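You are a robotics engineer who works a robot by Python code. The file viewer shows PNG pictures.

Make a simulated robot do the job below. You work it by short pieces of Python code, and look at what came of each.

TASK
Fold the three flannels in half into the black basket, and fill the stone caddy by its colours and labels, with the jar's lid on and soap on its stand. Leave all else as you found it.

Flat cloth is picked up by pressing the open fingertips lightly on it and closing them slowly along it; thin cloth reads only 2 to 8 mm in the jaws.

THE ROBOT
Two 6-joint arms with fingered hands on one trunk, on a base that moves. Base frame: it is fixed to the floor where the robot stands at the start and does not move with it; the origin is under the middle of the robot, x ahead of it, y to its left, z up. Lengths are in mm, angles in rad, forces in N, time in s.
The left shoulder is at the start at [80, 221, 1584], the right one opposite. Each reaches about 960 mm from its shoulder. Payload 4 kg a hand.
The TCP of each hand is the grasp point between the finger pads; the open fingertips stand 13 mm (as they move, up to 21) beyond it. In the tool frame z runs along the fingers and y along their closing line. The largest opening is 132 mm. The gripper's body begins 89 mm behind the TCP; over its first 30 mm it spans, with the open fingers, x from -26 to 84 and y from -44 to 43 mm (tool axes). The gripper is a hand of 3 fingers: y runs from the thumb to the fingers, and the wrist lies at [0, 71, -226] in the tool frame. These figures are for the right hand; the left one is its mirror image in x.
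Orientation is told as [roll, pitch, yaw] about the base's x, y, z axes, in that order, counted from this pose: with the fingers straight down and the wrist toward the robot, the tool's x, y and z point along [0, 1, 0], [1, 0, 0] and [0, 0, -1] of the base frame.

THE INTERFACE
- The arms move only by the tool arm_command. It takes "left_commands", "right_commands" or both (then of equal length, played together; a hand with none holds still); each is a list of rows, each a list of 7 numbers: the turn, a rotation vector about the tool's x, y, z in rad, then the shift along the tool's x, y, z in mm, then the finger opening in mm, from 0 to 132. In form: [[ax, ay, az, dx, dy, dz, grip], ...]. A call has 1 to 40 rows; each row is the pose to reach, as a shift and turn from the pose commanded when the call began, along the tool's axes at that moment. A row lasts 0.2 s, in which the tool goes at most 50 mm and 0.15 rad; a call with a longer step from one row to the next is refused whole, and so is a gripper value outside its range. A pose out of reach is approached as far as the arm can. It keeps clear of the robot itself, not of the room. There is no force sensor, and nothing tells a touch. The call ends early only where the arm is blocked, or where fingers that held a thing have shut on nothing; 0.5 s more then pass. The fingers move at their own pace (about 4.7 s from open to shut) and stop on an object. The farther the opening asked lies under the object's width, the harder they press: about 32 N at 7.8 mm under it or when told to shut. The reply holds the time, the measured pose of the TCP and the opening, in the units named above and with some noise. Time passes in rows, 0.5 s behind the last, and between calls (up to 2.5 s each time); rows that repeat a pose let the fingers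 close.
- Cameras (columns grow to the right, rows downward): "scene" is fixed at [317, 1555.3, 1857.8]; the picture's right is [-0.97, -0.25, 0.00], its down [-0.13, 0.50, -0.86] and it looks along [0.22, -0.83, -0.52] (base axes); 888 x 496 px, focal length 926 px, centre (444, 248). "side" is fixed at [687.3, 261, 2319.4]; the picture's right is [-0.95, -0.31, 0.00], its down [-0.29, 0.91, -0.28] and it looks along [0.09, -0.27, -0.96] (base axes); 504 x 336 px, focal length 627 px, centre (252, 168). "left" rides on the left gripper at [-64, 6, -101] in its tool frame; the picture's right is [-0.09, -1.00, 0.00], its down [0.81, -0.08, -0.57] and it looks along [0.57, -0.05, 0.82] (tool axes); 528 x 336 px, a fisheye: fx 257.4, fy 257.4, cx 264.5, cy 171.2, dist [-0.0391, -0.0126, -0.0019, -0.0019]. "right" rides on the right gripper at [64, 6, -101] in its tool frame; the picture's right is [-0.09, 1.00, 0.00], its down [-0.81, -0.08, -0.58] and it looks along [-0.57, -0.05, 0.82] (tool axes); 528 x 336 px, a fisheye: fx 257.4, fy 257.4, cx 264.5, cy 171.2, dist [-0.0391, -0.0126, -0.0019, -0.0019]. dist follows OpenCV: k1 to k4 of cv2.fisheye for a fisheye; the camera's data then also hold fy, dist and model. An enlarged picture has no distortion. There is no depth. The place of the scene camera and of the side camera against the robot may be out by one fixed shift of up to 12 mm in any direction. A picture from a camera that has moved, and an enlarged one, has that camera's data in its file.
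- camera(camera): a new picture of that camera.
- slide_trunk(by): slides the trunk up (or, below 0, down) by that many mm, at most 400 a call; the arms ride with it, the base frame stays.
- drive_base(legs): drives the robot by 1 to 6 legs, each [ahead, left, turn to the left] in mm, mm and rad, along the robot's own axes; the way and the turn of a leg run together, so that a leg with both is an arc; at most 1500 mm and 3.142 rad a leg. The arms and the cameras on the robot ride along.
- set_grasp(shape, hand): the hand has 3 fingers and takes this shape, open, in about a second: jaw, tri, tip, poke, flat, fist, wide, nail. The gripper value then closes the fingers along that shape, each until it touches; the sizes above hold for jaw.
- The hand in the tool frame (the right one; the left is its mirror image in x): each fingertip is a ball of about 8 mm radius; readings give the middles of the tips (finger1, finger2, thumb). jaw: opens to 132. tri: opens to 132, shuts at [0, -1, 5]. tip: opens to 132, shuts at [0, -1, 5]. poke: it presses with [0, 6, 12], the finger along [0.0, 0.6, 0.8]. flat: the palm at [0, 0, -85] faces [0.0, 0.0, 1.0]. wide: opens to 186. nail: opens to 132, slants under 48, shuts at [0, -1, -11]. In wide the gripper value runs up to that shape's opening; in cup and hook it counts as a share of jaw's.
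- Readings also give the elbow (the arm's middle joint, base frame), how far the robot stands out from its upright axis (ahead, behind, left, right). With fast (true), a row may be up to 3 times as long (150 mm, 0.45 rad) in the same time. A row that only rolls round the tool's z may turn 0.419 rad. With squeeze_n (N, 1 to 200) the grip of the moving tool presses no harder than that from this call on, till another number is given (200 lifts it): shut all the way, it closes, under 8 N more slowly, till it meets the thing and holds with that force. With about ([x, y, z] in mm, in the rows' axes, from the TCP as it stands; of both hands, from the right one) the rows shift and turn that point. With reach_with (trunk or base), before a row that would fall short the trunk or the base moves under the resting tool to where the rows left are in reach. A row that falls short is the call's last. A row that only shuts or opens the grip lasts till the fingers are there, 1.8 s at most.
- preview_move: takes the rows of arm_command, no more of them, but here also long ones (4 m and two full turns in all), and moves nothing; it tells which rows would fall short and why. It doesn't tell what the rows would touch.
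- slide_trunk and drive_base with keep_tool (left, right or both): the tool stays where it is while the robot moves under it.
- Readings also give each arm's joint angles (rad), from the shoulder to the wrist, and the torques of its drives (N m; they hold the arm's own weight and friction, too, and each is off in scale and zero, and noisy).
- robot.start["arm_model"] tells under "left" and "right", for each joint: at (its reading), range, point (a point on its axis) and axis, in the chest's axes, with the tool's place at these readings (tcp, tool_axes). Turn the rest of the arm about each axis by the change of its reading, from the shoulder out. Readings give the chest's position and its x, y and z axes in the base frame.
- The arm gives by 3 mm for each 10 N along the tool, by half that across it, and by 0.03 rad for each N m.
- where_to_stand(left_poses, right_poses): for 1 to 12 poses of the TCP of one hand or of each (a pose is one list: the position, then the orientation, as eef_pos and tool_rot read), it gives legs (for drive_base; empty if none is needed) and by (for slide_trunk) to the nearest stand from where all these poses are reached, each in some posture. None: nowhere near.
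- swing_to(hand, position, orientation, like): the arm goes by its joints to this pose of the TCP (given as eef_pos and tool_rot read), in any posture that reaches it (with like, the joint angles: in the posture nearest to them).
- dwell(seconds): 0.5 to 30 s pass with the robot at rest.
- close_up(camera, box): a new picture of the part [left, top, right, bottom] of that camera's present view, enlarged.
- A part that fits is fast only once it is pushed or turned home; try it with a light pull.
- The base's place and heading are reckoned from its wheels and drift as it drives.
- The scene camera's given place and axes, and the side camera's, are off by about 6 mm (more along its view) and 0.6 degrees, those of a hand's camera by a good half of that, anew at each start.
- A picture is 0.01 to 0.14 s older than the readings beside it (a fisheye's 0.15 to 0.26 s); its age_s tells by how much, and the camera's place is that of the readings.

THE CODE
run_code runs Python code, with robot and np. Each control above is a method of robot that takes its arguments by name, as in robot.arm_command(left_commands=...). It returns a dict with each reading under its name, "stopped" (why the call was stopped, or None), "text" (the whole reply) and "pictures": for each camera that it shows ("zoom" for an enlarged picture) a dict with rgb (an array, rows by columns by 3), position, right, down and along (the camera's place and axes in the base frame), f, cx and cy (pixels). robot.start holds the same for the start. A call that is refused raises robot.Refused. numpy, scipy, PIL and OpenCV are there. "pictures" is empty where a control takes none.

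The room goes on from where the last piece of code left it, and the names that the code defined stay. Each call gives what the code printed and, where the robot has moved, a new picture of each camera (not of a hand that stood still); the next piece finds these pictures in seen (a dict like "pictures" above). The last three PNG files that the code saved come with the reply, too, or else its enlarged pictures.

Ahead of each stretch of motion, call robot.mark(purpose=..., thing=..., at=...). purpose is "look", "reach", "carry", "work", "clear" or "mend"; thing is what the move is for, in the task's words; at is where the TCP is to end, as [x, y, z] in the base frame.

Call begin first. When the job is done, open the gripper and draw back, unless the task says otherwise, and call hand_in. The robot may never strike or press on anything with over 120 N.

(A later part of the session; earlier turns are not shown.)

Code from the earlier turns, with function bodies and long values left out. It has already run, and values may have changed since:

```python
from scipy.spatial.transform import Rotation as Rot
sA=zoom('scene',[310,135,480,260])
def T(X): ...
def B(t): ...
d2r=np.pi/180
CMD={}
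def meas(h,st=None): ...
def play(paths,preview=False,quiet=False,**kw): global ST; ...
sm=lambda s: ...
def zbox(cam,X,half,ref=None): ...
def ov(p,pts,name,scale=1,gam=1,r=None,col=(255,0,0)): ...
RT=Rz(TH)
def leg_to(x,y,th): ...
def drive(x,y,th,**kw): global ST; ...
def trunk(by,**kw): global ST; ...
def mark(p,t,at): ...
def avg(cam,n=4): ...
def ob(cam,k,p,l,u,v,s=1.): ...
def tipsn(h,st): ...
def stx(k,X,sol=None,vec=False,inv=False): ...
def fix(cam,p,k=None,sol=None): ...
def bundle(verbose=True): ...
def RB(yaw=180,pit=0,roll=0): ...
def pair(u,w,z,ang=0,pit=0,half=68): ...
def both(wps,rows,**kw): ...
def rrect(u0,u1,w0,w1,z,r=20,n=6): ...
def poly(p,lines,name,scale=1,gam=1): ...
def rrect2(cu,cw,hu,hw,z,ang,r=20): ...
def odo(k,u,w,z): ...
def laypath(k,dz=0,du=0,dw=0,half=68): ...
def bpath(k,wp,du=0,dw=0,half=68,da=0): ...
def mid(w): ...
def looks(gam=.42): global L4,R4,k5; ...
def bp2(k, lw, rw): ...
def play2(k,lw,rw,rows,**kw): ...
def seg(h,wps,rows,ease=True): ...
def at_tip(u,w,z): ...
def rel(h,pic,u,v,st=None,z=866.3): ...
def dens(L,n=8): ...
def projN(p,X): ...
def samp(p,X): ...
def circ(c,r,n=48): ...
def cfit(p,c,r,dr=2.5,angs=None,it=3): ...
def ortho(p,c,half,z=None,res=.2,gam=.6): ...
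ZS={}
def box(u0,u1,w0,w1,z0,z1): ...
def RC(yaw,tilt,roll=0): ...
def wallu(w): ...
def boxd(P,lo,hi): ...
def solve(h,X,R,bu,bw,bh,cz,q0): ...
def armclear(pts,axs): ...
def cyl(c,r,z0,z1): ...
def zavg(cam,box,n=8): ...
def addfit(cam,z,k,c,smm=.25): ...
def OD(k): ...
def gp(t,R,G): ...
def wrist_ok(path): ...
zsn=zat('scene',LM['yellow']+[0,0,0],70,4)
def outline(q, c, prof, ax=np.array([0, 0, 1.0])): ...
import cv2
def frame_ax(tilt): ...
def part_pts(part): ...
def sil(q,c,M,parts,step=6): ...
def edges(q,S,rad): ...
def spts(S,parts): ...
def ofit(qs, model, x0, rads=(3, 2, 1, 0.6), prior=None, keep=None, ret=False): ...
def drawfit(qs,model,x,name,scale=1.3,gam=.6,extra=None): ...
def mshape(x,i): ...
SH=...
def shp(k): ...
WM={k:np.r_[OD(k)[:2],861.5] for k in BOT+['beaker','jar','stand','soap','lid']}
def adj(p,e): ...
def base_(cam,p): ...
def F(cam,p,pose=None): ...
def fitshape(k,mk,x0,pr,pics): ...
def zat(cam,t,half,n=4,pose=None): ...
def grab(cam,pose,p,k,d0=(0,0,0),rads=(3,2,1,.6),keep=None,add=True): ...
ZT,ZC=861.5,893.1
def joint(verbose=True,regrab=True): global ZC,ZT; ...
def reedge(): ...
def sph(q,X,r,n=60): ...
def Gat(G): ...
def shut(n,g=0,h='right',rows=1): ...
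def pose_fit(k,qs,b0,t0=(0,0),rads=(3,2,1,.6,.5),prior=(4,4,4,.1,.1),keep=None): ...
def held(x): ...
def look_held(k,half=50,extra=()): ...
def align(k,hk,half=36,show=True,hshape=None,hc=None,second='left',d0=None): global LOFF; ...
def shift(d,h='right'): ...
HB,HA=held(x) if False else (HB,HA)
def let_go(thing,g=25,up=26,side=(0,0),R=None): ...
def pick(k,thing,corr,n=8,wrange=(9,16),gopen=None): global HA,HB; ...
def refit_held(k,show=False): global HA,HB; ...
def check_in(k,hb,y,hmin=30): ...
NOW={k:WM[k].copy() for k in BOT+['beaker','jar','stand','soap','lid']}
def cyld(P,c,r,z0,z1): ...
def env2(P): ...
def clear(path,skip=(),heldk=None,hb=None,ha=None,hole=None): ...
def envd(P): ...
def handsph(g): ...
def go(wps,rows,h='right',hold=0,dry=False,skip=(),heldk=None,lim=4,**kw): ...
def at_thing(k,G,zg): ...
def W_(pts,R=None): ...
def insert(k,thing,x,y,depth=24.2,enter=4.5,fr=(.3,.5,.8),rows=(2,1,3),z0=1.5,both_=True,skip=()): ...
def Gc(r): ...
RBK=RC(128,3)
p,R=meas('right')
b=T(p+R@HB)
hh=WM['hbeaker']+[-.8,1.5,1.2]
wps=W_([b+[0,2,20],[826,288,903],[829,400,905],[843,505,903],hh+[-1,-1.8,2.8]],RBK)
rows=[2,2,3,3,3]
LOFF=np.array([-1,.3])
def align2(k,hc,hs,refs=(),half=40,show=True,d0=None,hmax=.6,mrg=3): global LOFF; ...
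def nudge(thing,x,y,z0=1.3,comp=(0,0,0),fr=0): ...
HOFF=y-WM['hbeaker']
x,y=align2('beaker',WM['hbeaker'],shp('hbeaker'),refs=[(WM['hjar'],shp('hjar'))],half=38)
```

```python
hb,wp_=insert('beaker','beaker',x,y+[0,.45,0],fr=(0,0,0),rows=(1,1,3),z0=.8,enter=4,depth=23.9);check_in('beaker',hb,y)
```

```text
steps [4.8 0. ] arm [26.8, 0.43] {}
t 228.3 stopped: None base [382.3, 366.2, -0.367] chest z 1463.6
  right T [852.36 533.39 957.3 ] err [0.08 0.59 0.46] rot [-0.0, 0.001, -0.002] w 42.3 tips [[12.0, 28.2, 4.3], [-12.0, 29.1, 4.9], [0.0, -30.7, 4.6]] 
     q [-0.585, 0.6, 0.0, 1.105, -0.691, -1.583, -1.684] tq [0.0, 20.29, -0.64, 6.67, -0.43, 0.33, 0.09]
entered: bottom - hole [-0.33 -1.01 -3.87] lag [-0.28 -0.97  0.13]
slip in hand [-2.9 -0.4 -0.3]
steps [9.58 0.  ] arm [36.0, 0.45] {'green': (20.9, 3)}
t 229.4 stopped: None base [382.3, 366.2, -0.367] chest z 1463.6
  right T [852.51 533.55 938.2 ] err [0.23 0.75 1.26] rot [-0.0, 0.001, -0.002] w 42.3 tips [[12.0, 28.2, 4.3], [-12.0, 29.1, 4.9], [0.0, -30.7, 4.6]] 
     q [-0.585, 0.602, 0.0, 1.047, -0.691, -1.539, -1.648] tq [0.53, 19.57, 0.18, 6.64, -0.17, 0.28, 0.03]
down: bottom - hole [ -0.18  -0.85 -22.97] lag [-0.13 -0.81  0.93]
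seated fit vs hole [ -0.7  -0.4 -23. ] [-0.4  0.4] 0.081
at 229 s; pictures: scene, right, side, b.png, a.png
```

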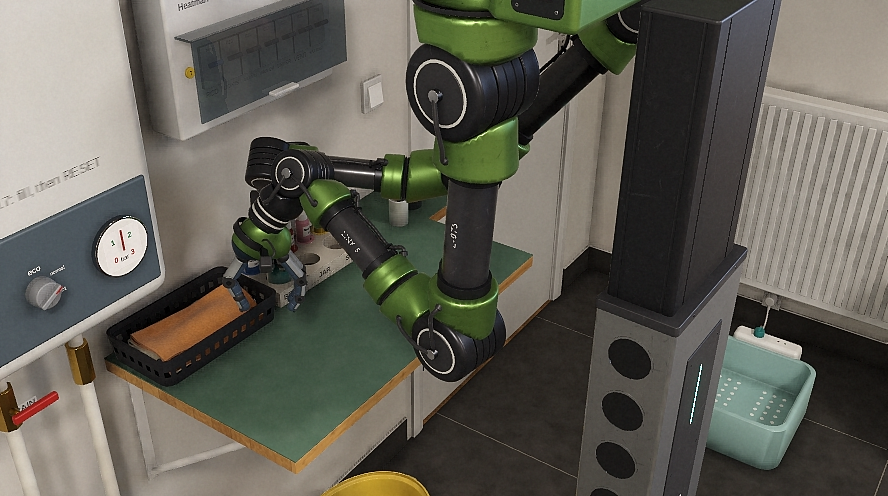

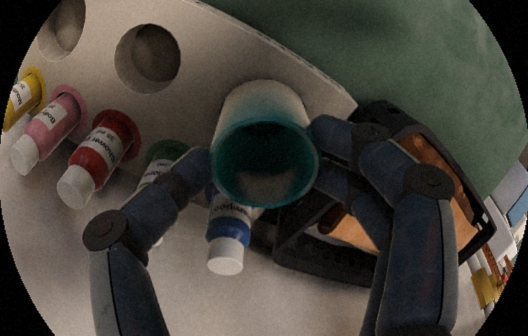

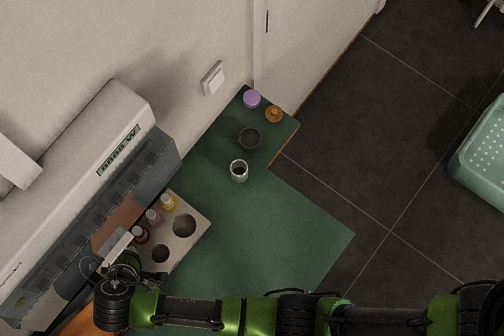

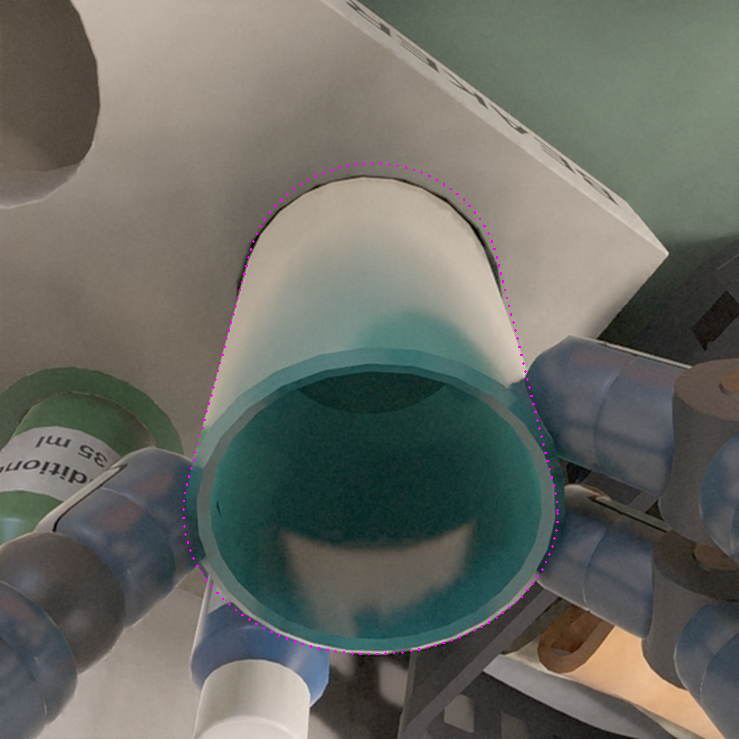

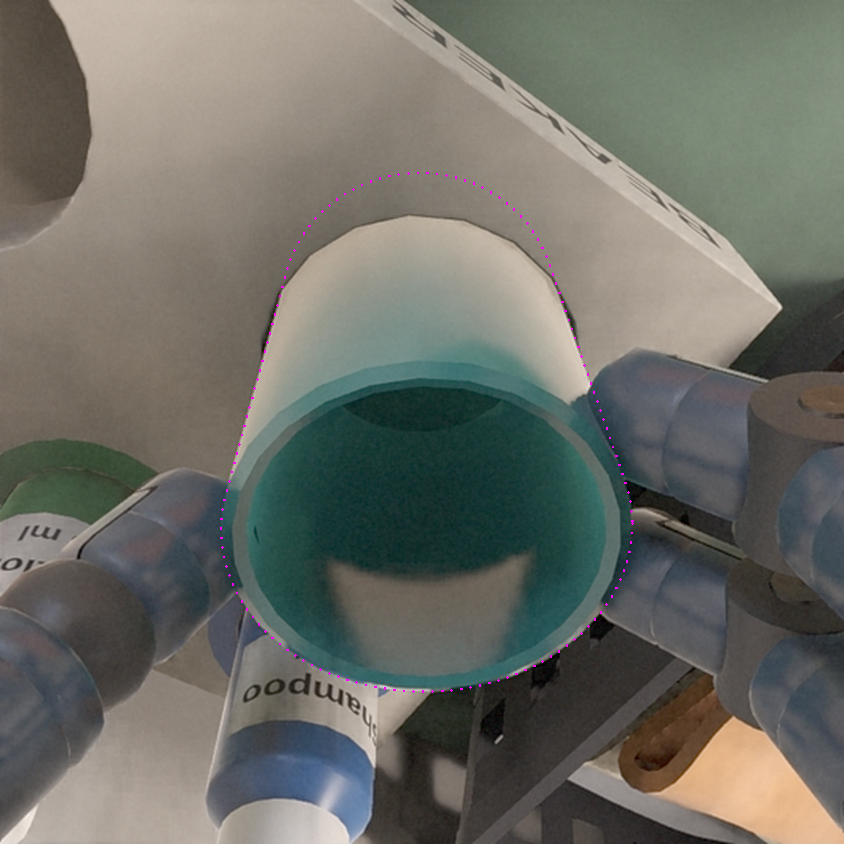

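```python
NOW['beaker']=WM['hbeaker']-[0,0,23]
let_go('beaker',g=56,side=(-2,0),up=27)
RJ=RC(140,3);GJ=Gc(21);tgt=WM['jar']+[-1,.7,52.5]
mark('reach','jar',gp(tgt,RJ,GJ))
wps=[(gp([836,470,966],RC(131,3),GJ),RC(131,3),54),(gp([832,250,955],RJ,GJ),RJ,52),(gp(tgt+[0,3,25],RJ,GJ),RJ,52),(gp(tgt,RJ,GJ),RJ,52)]
r=go(wps,[3,5,3,3],skip=('jar',))
d=at_thing('jar',GJ,52)
```

```text
steps [52.23  0.04] arm [20.3, 0.41] {'beaker': (12.1, 0), 'stand': (22.4, 14), 'green': (22.6, 0)}
Traceback (most recent call last):
  File "code130", line 6, in <module>
    r=go(wps,[3,5,3,3],skip=('jar',))
  File "code114", line 13, in go
    assert s[0]<49.9 and s[1]<.149,s
           ^^^^^^^^^^^^^^^^^^^^^^^
AssertionError: (np.float64(52.231105853593924), 0.041235230085722795)
at 232 s; pictures: scene, right, side
```

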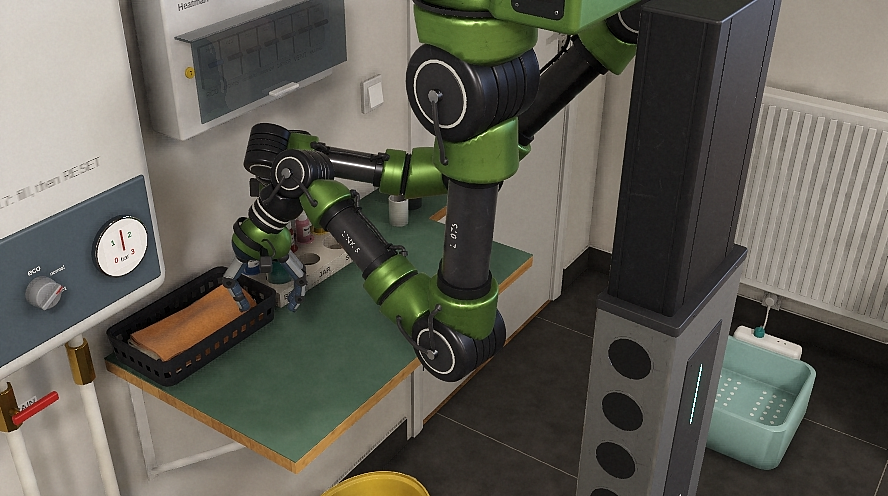

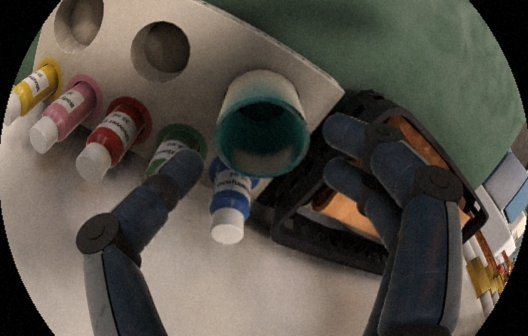

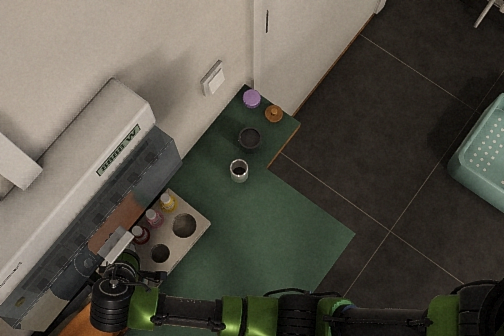

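```python
r=go(wps,[3,6,3,3],skip=('jar',))
d=at_thing('jar',GJ,52)
```

```text
steps [41.88  0.03] arm [20.3, 0.41] {'beaker': (12.1, 0), 'stand': (22.4, 15), 'green': (22.6, 0)}
t 235.4 stopped: None base [382.3, 366.2, -0.367] chest z 1463.6
  right T [837.92 187.66 919.3 ] err [ 0.53 -0.48  0.67] rot [-0.003, 0.002, 0.002] w 52.4 tips [[12.8, 34.0, 5.3], [-12.3, 34.3, 5.5], [-0.2, -34.7, 4.0]] 
     q [0.068, 0.241, 0.0, 1.548, -0.382, -1.196, -2.466] tq [-0.19, 14.49, -0.5, 7.26, -0.32, 0.56, 0.01]
thing vs model [-0.16  1.14  0.65] tilt [0.09 0.32] res 0.054 | grasp point - target [-0.6  -0.86  0.52] HB [ 1.65  1.52 57.  ]
at 235 s; pictures: scene, right, side, a.png
```

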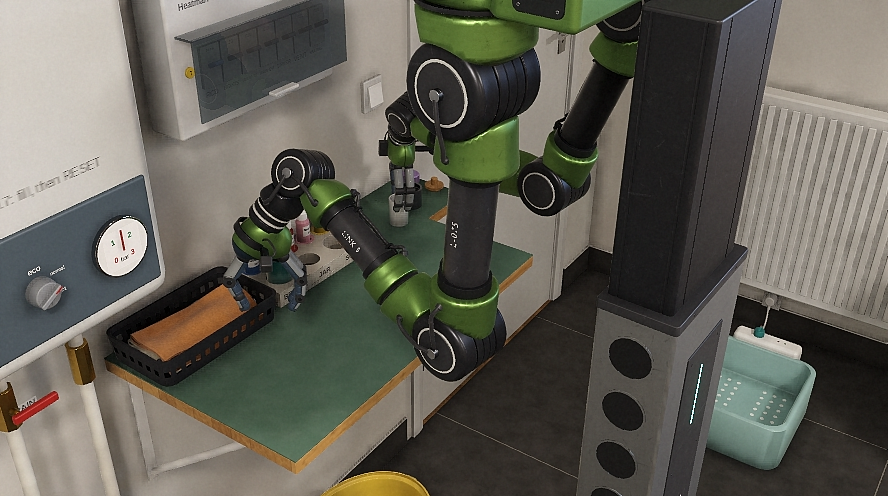

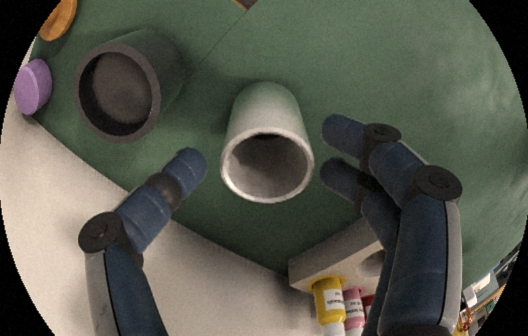

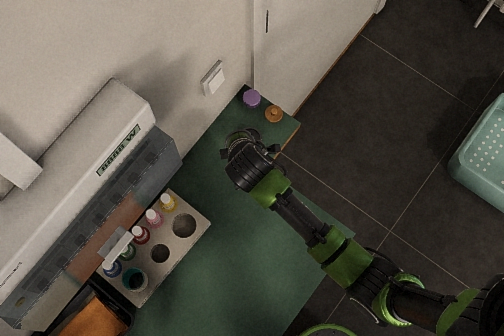

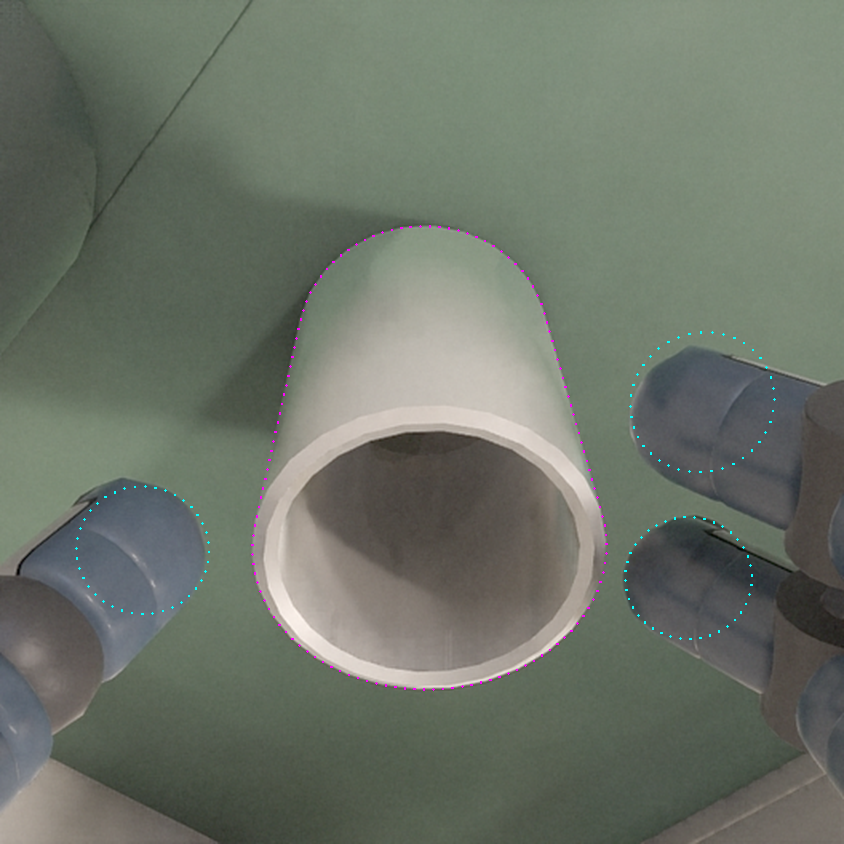

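```python
z=zat('right',WM['jar']+[0,0,60],28);q=F('right',z);c,rr,e=cfit(q,B(WM['jar']+[0,1.1,60]),18,dr=1);print('jar inner',T(c)-WM['jar'],rr,e)
xb=pick('jar','jar',[.5,.6,0],n=10,wrange=(31,42))
b=xb[:3];hh=WM['hjar']+[-.5,1.8,.7]
wps=W_([b+[0,4,20],[836,262,902],[838,370,904],[848,438,902],hh+[-1,-2,2.6]],RJ);rows=[2,3,3,2,3]
mark('carry','jar',wps[-1][0])
r=go(wps,rows,heldk='jar')
HOFF=np.array([-.5,1.8,.7]);LOFF=np.array([-1.5,.6])
x=refit_held('jar');x,y=align2('jar',WM['hjar'],shp('hjar'),refs=[(WM['hsoap'],shp('hsoap'))],half=34)
```

```text
jar inner [ 0.15  1.02 60.  ] 17.827480346705553 0.0480080354204208
t 237.1 stopped: None base [382.3, 366.2, -0.367] chest z 1463.6
  right T [838.95 189.44 919.5 ] err [1.06 0.7  0.87] rot [-0.003, 0.002, 0.002] w 36.4 tips [[11.7, 26.1, 4.6], [-12.1, 24.7, 5.8], [0.0, -26.4, 4.1]] 
     q [0.065, 0.243, 0.0, 1.546, -0.384, -1.196, -2.461] tq [0.45, 13.97, -0.23, 7.53, -0.28, 0.64, 0.01]
held: vs model [0.93 1.71 0.82] tilt [ 0.33 -0.57] 0.06
HB [ 2.55  0.69 56.99]
steps [40.87  0.  ] arm [30.9, 0.53] {'held-caddy': (2.2, 13), 'beaker': (24.9, 13)}
t 240.8 stopped: None base [382.3, 366.2, -0.367] chest z 1463.6
  right T [852.83 451.46 952.9 ] err [ 0.52  0.43 -0.17] rot [-0.003, 0.002, 0.002] w 36.1 tips [[11.7, 26.1, 4.6], [-12.1, 24.7, 5.8], [0.2, -26.0, 3.4]] 
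     q [-0.447, 0.433, 0.0, 1.365, -0.613, -1.445, -2.014] tq [0.23, 17.58, -0.29, 7.51, -0.32, 0.5, 0.06]
refit score 0.66 moved [ 0.29  0.17 -1.79] tilt [-0.64  1.27]
by neighbours: bottom - hole [-0.24 -0.62  1.75] offset [-0.46  0.81 -0.37] 0.127
['t', 't', 'tl', 'hl', 'h', 0] tilt [-0.71  1.37] caddy offset [-0.42  0.81 -0.4 ] loff [-2.56  1.53] res 0.079  ALL: bottom - hole [-0.38 -0.69  2.18]
at 241 s; pictures: scene, right, side, b.png, a.png
```

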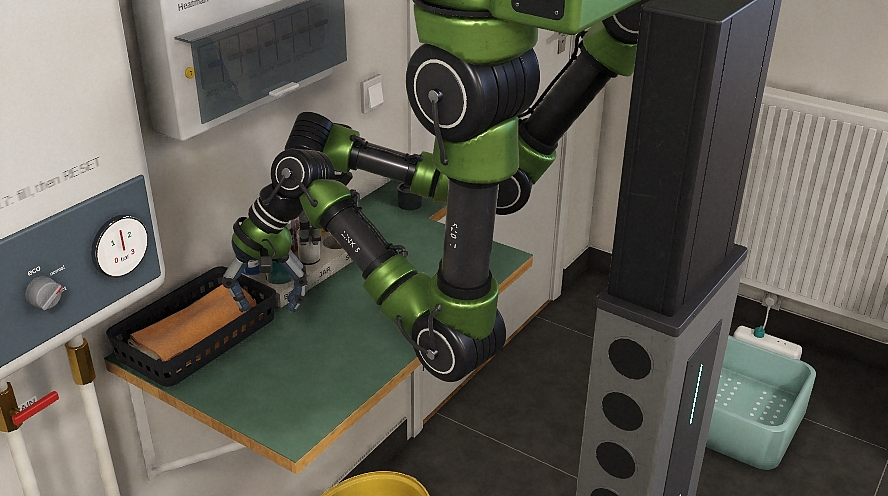

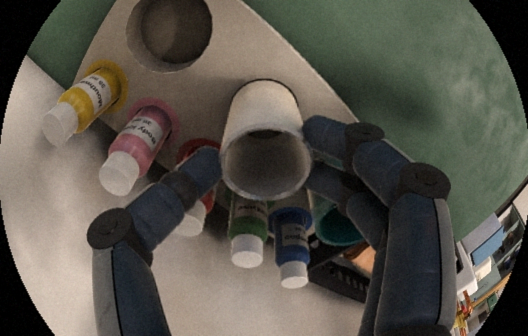

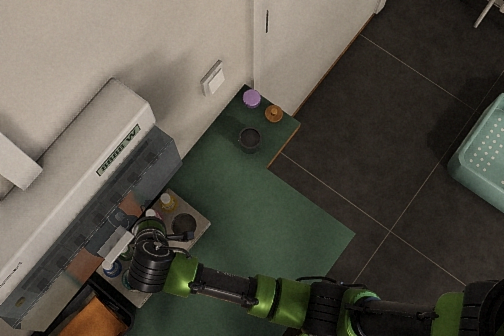

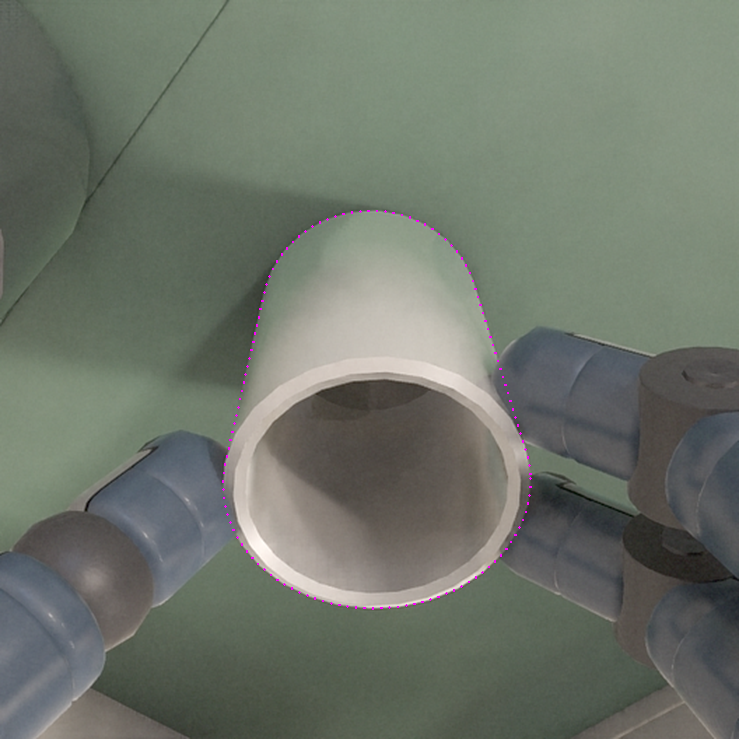

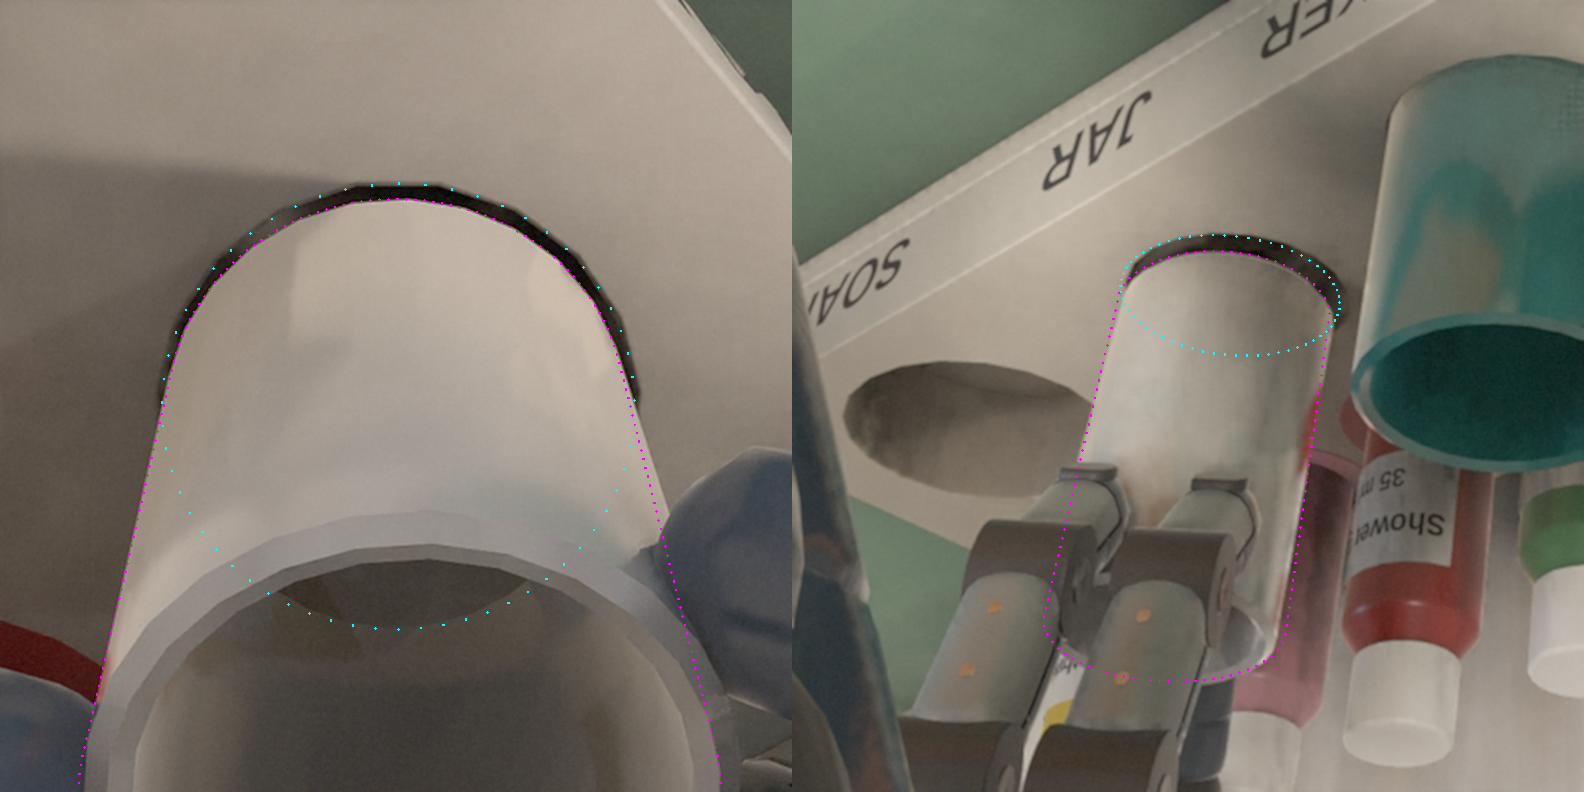

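```python
hb,wp_=insert('jar','jar',x,y+[-.15,0,-.5],fr=(0,0,0),rows=(1,1,3),z0=1.5,enter=4,depth=23.6);check_in('jar',hb,y)
```

```text
steps [5.5 0. ] arm [36.1, 0.57] {'beaker': (20.4, 2), 'red': (24.3, 2)}
t 241.7 stopped: None base [382.3, 366.2, -0.367] chest z 1463.6
  right T [852.84 452.   946.7 ] err [0.3  0.28 0.31] rot [-0.003, 0.002, 0.002] w 36.1 tips [[11.7, 26.1, 4.6], [-12.1, 24.7, 5.8], [0.2, -26.0, 3.4]] 
     q [-0.449, 0.433, 0.0, 1.349, -0.614, -1.433, -2.004] tq [0.95, 17.86, -0.28, 6.94, -0.43, 0.4, 0.03]
entered: bottom - hole [-0.23 -0.15 -3.52] lag [-0.23 -0.15  0.48]
slip in hand [-1.7 -1.1  0.4]
steps [9.44 0.  ] arm [46.3, 0.59] {'pink': (14.8, 3), 'beaker': (16.0, 3), 'caddy': (19.7, 3), 'red': (20.4, 3)}
t 242.6 stopped: None base [382.3, 366.2, -0.367] chest z 1463.6
  right T [853.47 452.02 927.6 ] err [0.93 0.31 0.81] rot [-0.003, 0.002, 0.002] w 36.1 tips [[11.7, 26.1, 4.6], [-12.1, 24.7, 5.8], [0.2, -26.0, 3.4]] 
     q [-0.449, 0.429, 0.0, 1.297, -0.62, -1.388, -1.972] tq [0.62, 16.87, -0.07, 7.1, -0.55, 0.43, 0.01]
down: bottom - hole [  0.41  -0.12 -22.62] lag [ 0.41 -0.12  0.98]
seated fit vs hole [  4.7   2.4 -23.4] [ 2.6 -4.8] 0.049
at 243 s; pictures: scene, right, side, b.png, a.png
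```

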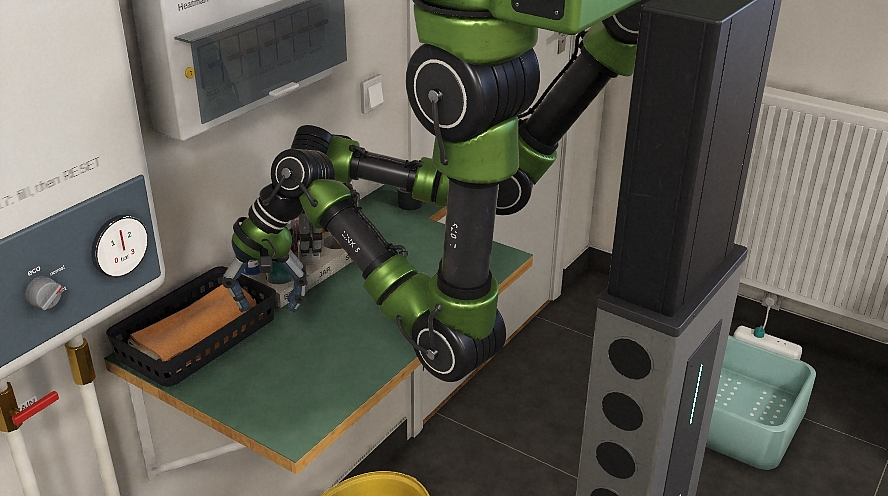

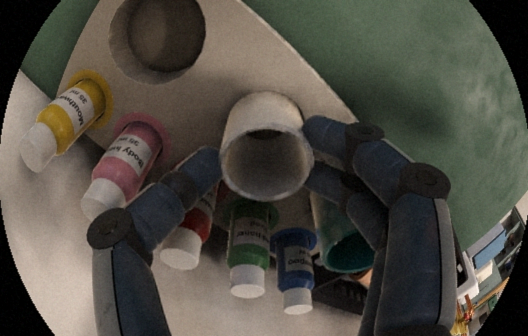

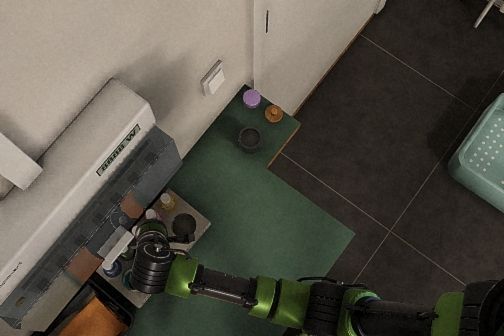

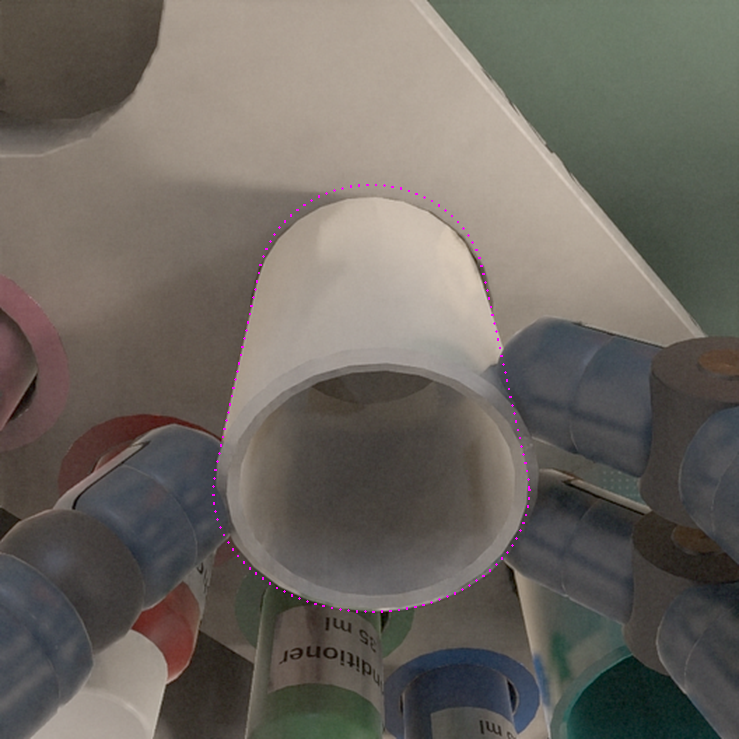

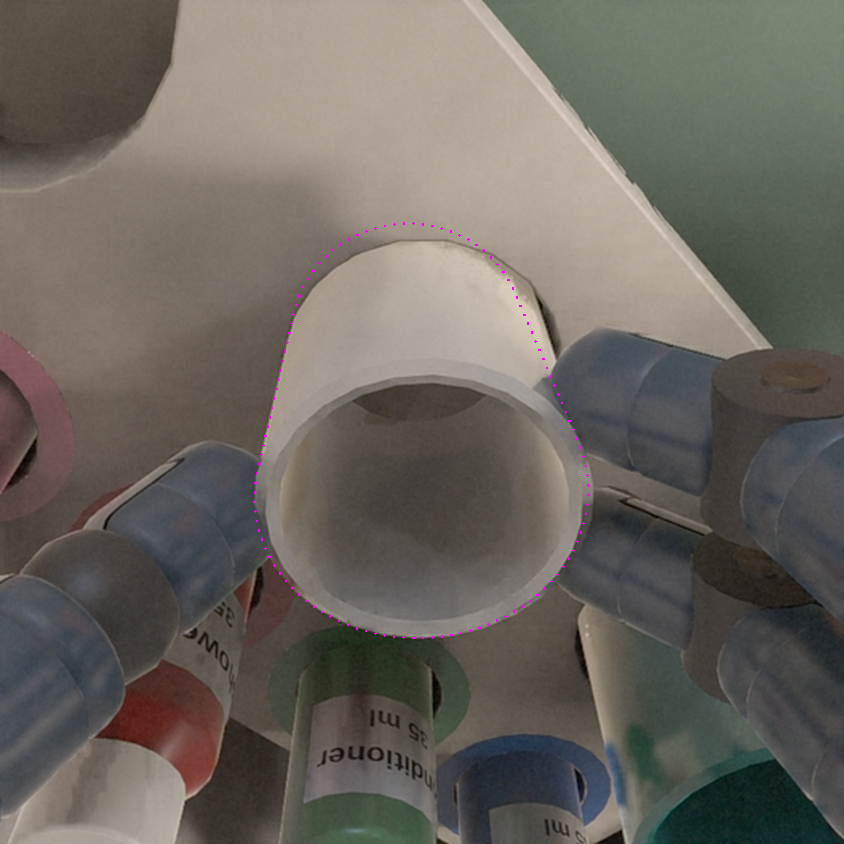

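```python
NOW['jar']=WM['hjar']-[0,0,23]
let_go('jar',g=48,side=(-2,-2),up=27)
RS=RC(130,1.5);GS=Gc(28);tgt=WM['stand']+[-.5,1.2,34.5]
mark('reach','soap stand',gp(tgt,RS,GS))
wps=[(gp([838,385,953],RC(138,3),GS),RC(138,3),54),(gp([858,170,937],RS,GS),RS,66),(gp(tgt+[-1,3,24],RS,GS),RS,66),(gp(tgt,RS,GS),RS,66)]
r=go(wps,[3,6,3,3],skip=('stand',))
d=at_thing('stand',GS,34.5)
```

```text
steps [41.13  0.03] arm [34.9, 0.55] {'jar': (14.2, 1), 'pink': (16.6, 1), 'beaker': (23.7, 0), 'red': (23.8, 0)}
t 248.7 stopped: None base [382.3, 366.2, -0.367] chest z 1463.6
  right T [868.65 110.87 901.2 ] err [0.49 0.4  0.57] rot [-0.003, 0.002, -0.002] w 66.3 tips [[11.9, 40.7, 4.7], [-11.8, 42.1, 6.2], [0.0, -42.0, 3.9]] 
     q [0.183, 0.38, 0.0, 1.295, -0.454, -1.131, -2.363] tq [-0.2, 17.1, 0.01, 6.63, -0.31, 0.55, 0.1]
thing vs model [-0.56  2.55 -1.25] tilt [ 0.71 -0.46] res 0.098 | grasp point - target [ 0.82 -0.53  1.82] HB [ 0.64  1.94 40.81]
at 249 s; pictures: scene, right, side, a.png
```

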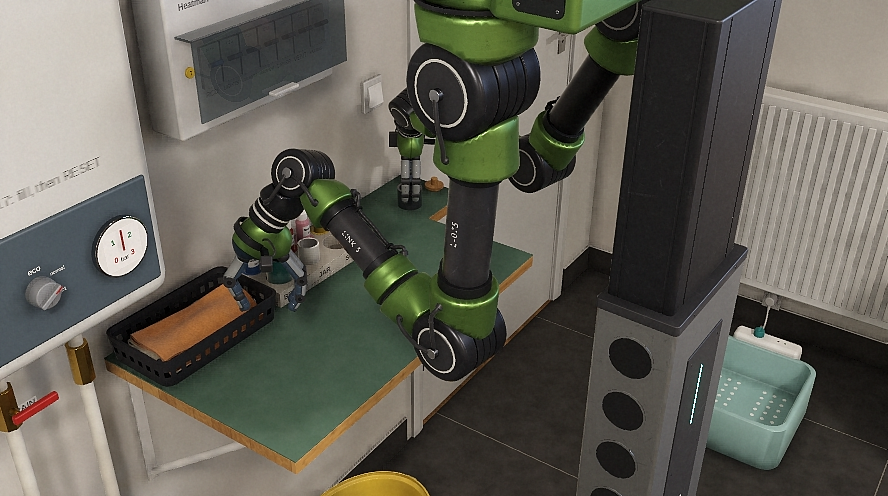

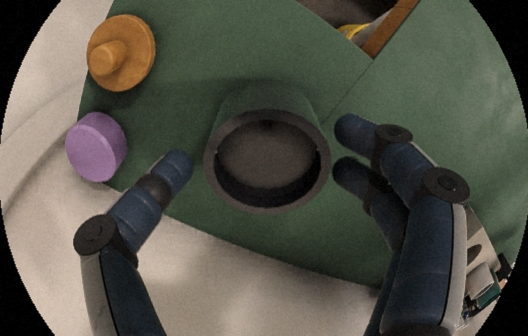

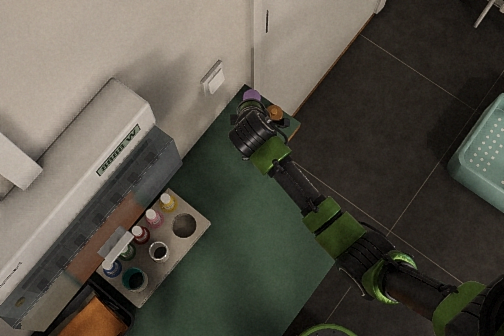

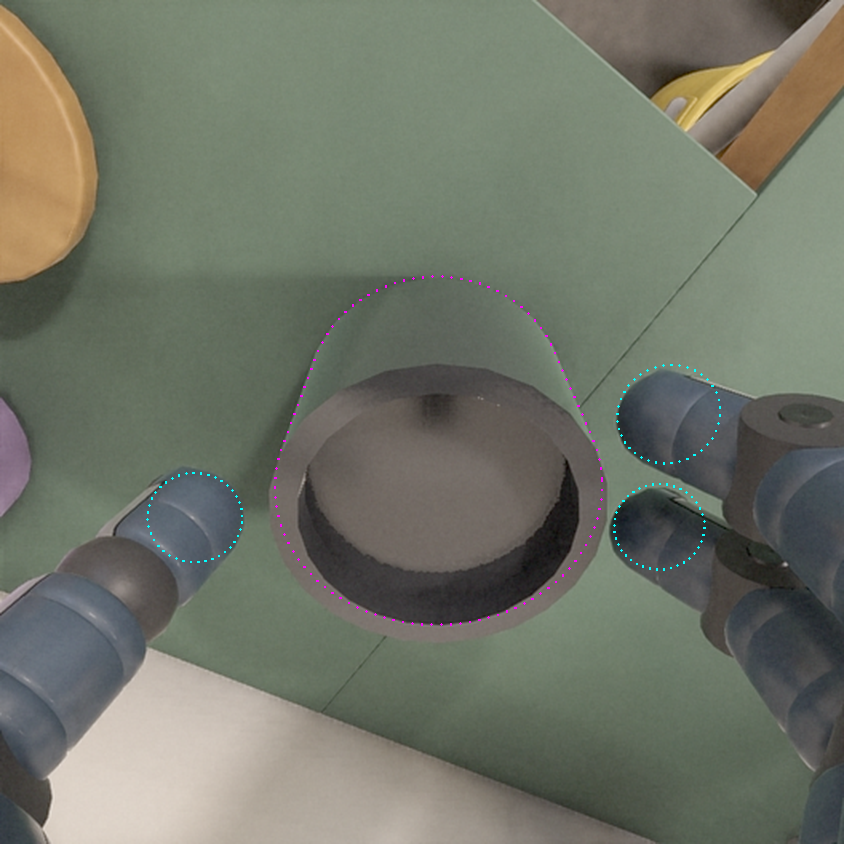

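```python
z=zat('right',WM['stand']+[0,0,30],48,6);q=F('right',z)
ms=lambda x,i:(B(x[:3]),frame_ax(x[3:5]),[[(x[5],40)],[(28,40),(28,0)]])
x,e=ofit([q],ms,np.r_[WM['stand']+[0,2.5,1],0,0,23],rads=(1.5,1,.6,.5),prior=[3,3,2,.02,.02,1]);print(x[:3]-WM['stand'],x[3:5]/d2r,x[5],e)
print('grasp point - target',Gat(GS)-x[:3]-[0,0,34.5])
poly(q,[circ(B(x[:3]+[0,0,40]),x[5]),circ(B(x[:3]+[0,0,40]),28),circ(B(x[:3]+[0,0,30]),x[5]),circ(B(x[:3]+[0,0,28]),x[5]),circ(B(x[:3]),28)],'a.png',2,.5)
SH['stand']=[[(x[5],40)],[(28,40),(28,0)]];RIN=x[5]
zs_=zat('right',WM['soap']+[0,-20,40],70,4);ov(zs_,[],'b.png',1.8,.7)
```

```text
[-1.03  2.19  3.89] [0.06 0.56] 23.36073888693118 0.06280389033645908
grasp point - target [ 1.01 -0.61 -3.33]
at 249 s; pictures: a.png, b.png
```

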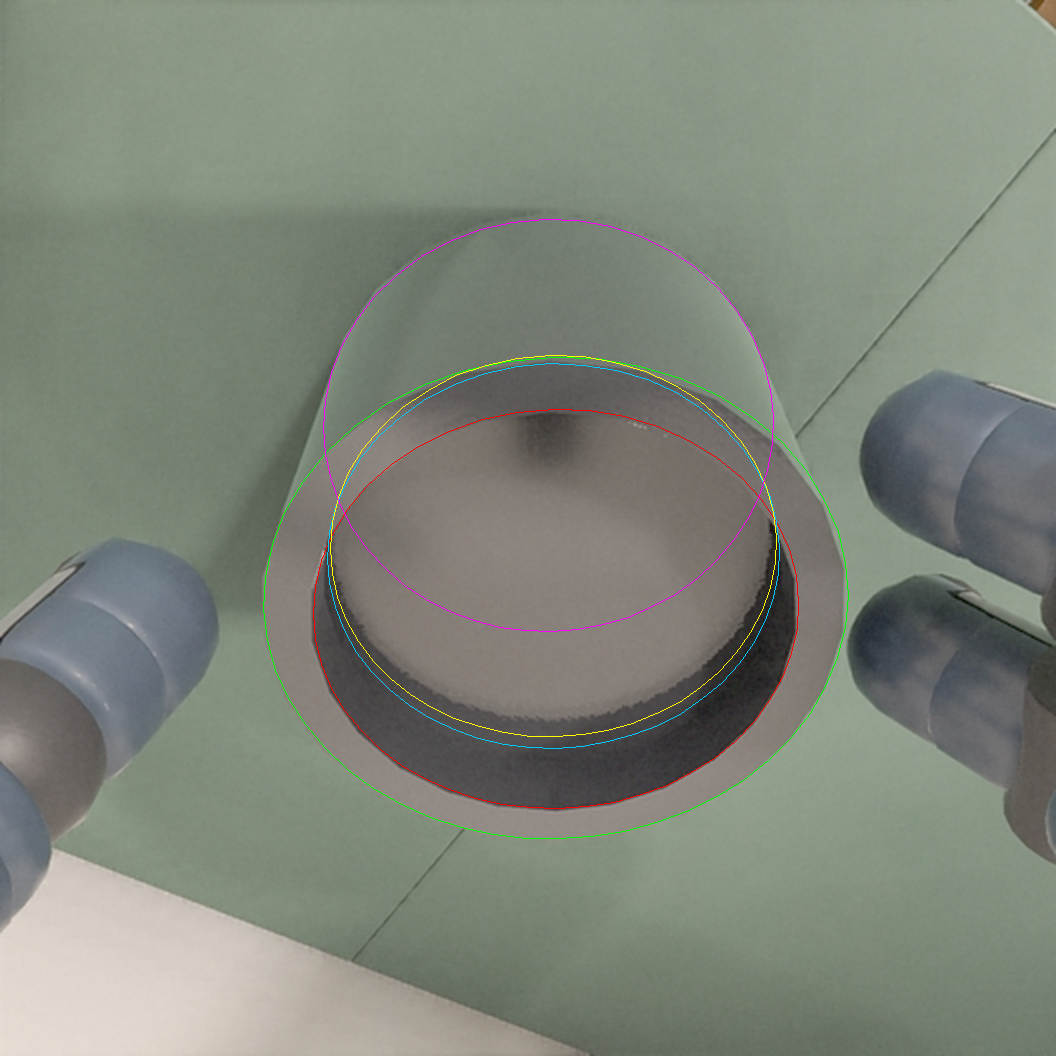

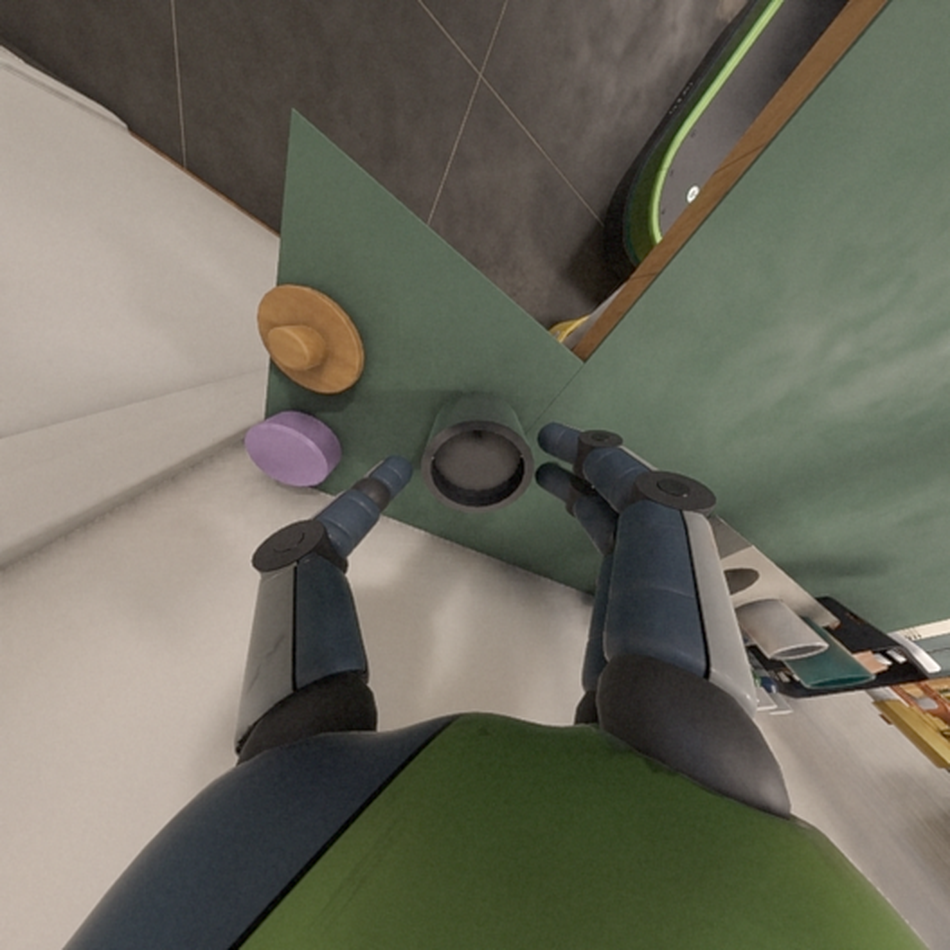

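```python
qs=[F('scene',sA),F('side',ZS['stand']),F('scene',zsn),q]
def ms(x,i):
    c=np.r_[x[:2],ZT]+(x[5:8] if i==3 else 0)
    return B(c),frame_ax(x[8:10]) if i==3 else RT,[[(x[2],x[4])],[(x[3],x[4]),(x[3],0)]]
x,e=ofit(qs,ms,np.r_[WM['stand'][:2],23.3,28,42,-1,2,1,0,0],rads=(1.5,1,.6,.5),prior=[2,2,1,1,3,2,2,2,.005,.005]);print(x.round(2),e)
drawfit([qs[2],qs[3]],lambda x,i:ms(x,i+2),x,'a.png',1.4,.5,extra=[[circ(B(np.r_[x[:2],ZT+x[4]-12]),x[2],40)],[circ(B(np.r_[x[:2],ZT+x[4]-12]+x[5:8]),x[2],40)]])
XS=x
```

```text
[867.84 110.56  23.25  27.87  43.01  -0.57   1.55   1.13   0.     0.  ] 0.07273672859956934
at 249 s; pictures: a.png
```

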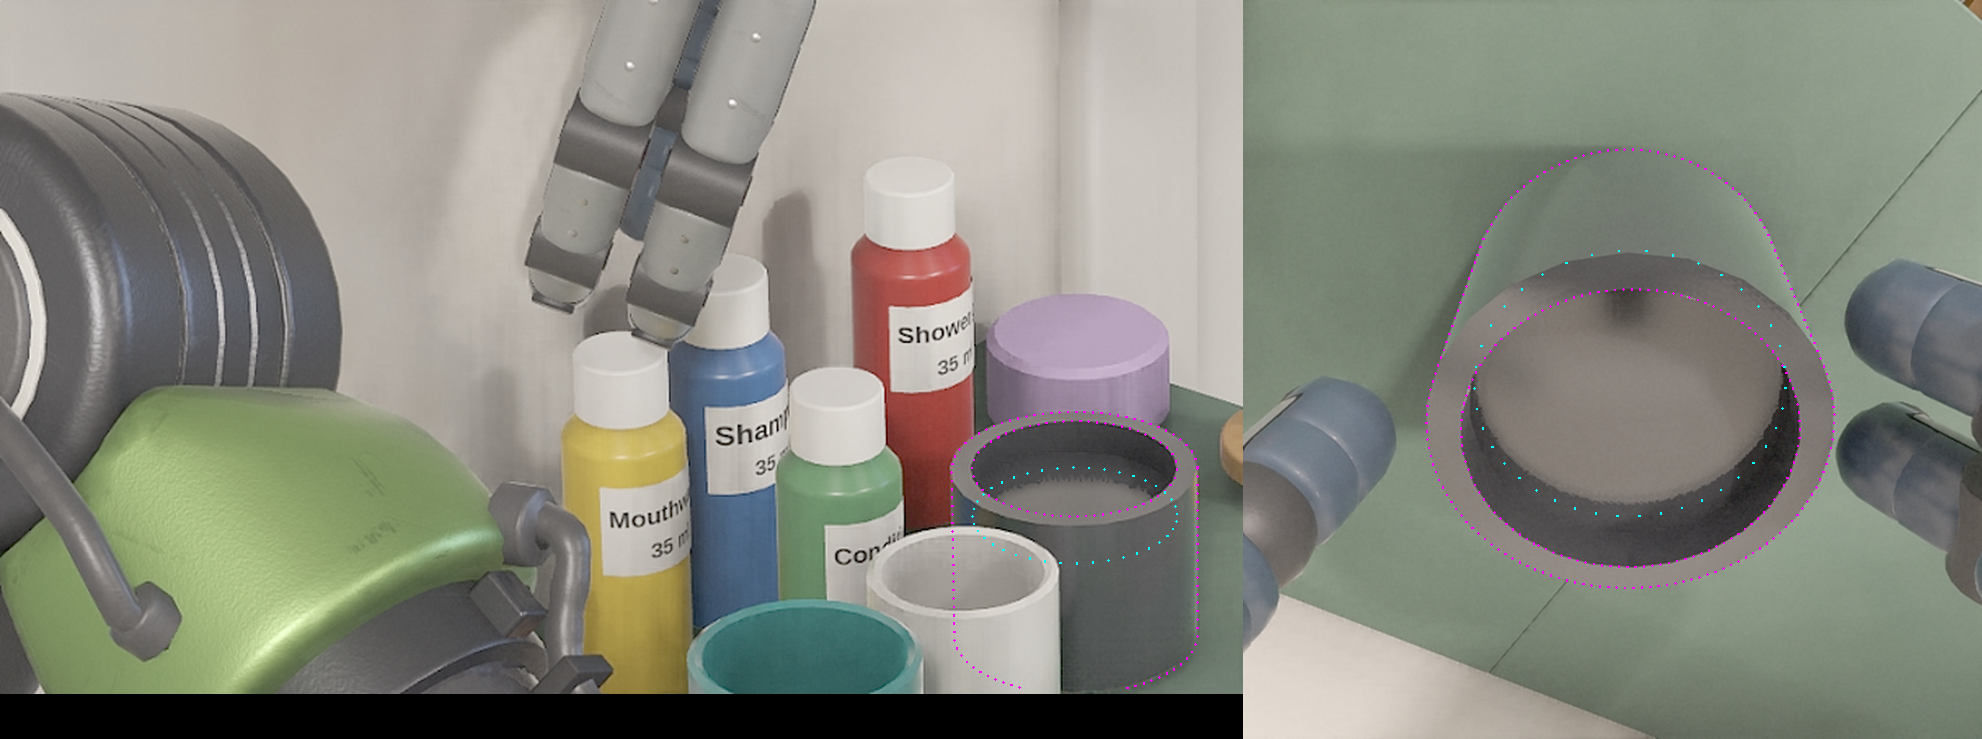

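```python
SH['stand']=[[(23.25,43)],[(27.9,43),(27.9,0)]];WM['stand'][:2]=XS[:2];NOW['stand']=WM['stand'].copy()
_pf=pose_fit
def pose_fit(k,qs,b0,t0=(0,0),rads=(3,2,1,.6,.5),prior=(4,4,4,.1,.1),keep=None):
    if k in('stand','lid'): rads=tuple(min(r_,1.8) for r_ in rads)
    return _pf(k,qs,b0,t0,rads,prior,keep)
xb=pick('stand','soap stand',[-.8,.4,2],n=14,wrange=(44,56))
b=xb[:3];hh=WM['hsoap']+[-.5,1.2,.4]
wps=W_([b+[0,4,20],[862,185,901],[854,295,903],[852,355,902],hh+[-.5,-1.2,2.8]],RS);rows=[2,3,3,2,3]
mark('carry','soap stand',wps[-1][0])
r=go(wps,rows,heldk='stand')
HOFF=np.array([-.5,1.2,.4]);LOFF=np.array([-1.5,.8])
x=refit_held('stand');x,y=align2('stand',WM['hsoap'],shp('hsoap'),half=42)
```

```text
t 250.2 stopped: None base [382.3, 366.2, -0.367] chest z 1463.6
  right T [868.18 111.54 903.2 ] err [0.82 0.68 0.57] rot [-0.003, 0.002, -0.002] w 48.1 tips [[12.2, 32.0, 5.0], [-11.8, 32.6, 5.4], [-0.1, -31.5, 4.0]] 
     q [0.182, 0.379, 0.0, 1.306, -0.452, -1.138, -2.367] tq [-0.16, 16.62, 0.3, 7.11, -0.18, 0.3, 0.08]
held: vs model [-0.49  0.93  1.28] tilt [0.09 0.11] 0.069
HB [ 1.59  0.57 40.26]
steps [39.49  0.  ] arm [41.3, 0.54] {'held-caddy': (2.3, 13), 'yellow': (20.8, 13), 'held-yellow': (21.2, 10), 'jar': (23.6, 13)}
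t 254.0 stopped: None base [382.3, 366.2, -0.367] chest z 1463.6
  right T [854.52 370.   936.7 ] err [0.81 1.09 0.48] rot [-0.003, 0.002, -0.002] w 47.4 tips [[12.2, 32.0, 5.0], [-11.8, 32.6, 5.4], [-0.1, -31.5, 4.0]] 
     q [-0.319, 0.394, 0.0, 1.381, -0.639, -1.473, -1.976] tq [0.88, 17.07, -0.73, 7.62, -0.47, 0.51, -0.01]
refit score 0.87 moved [ 0.03  0.24 -0.44] tilt [-0.06 -0.27]
['t', 't', 'tl', 'hl', 'h'] tilt [-0.06 -0.31] caddy offset [-0.99  1.9   1.62] loff [-1.26  0.14] res 0.072  ALL: bottom - hole [ 0.8  -0.72  1.65]
at 254 s; pictures: scene, right, side, b.png, a.png
```

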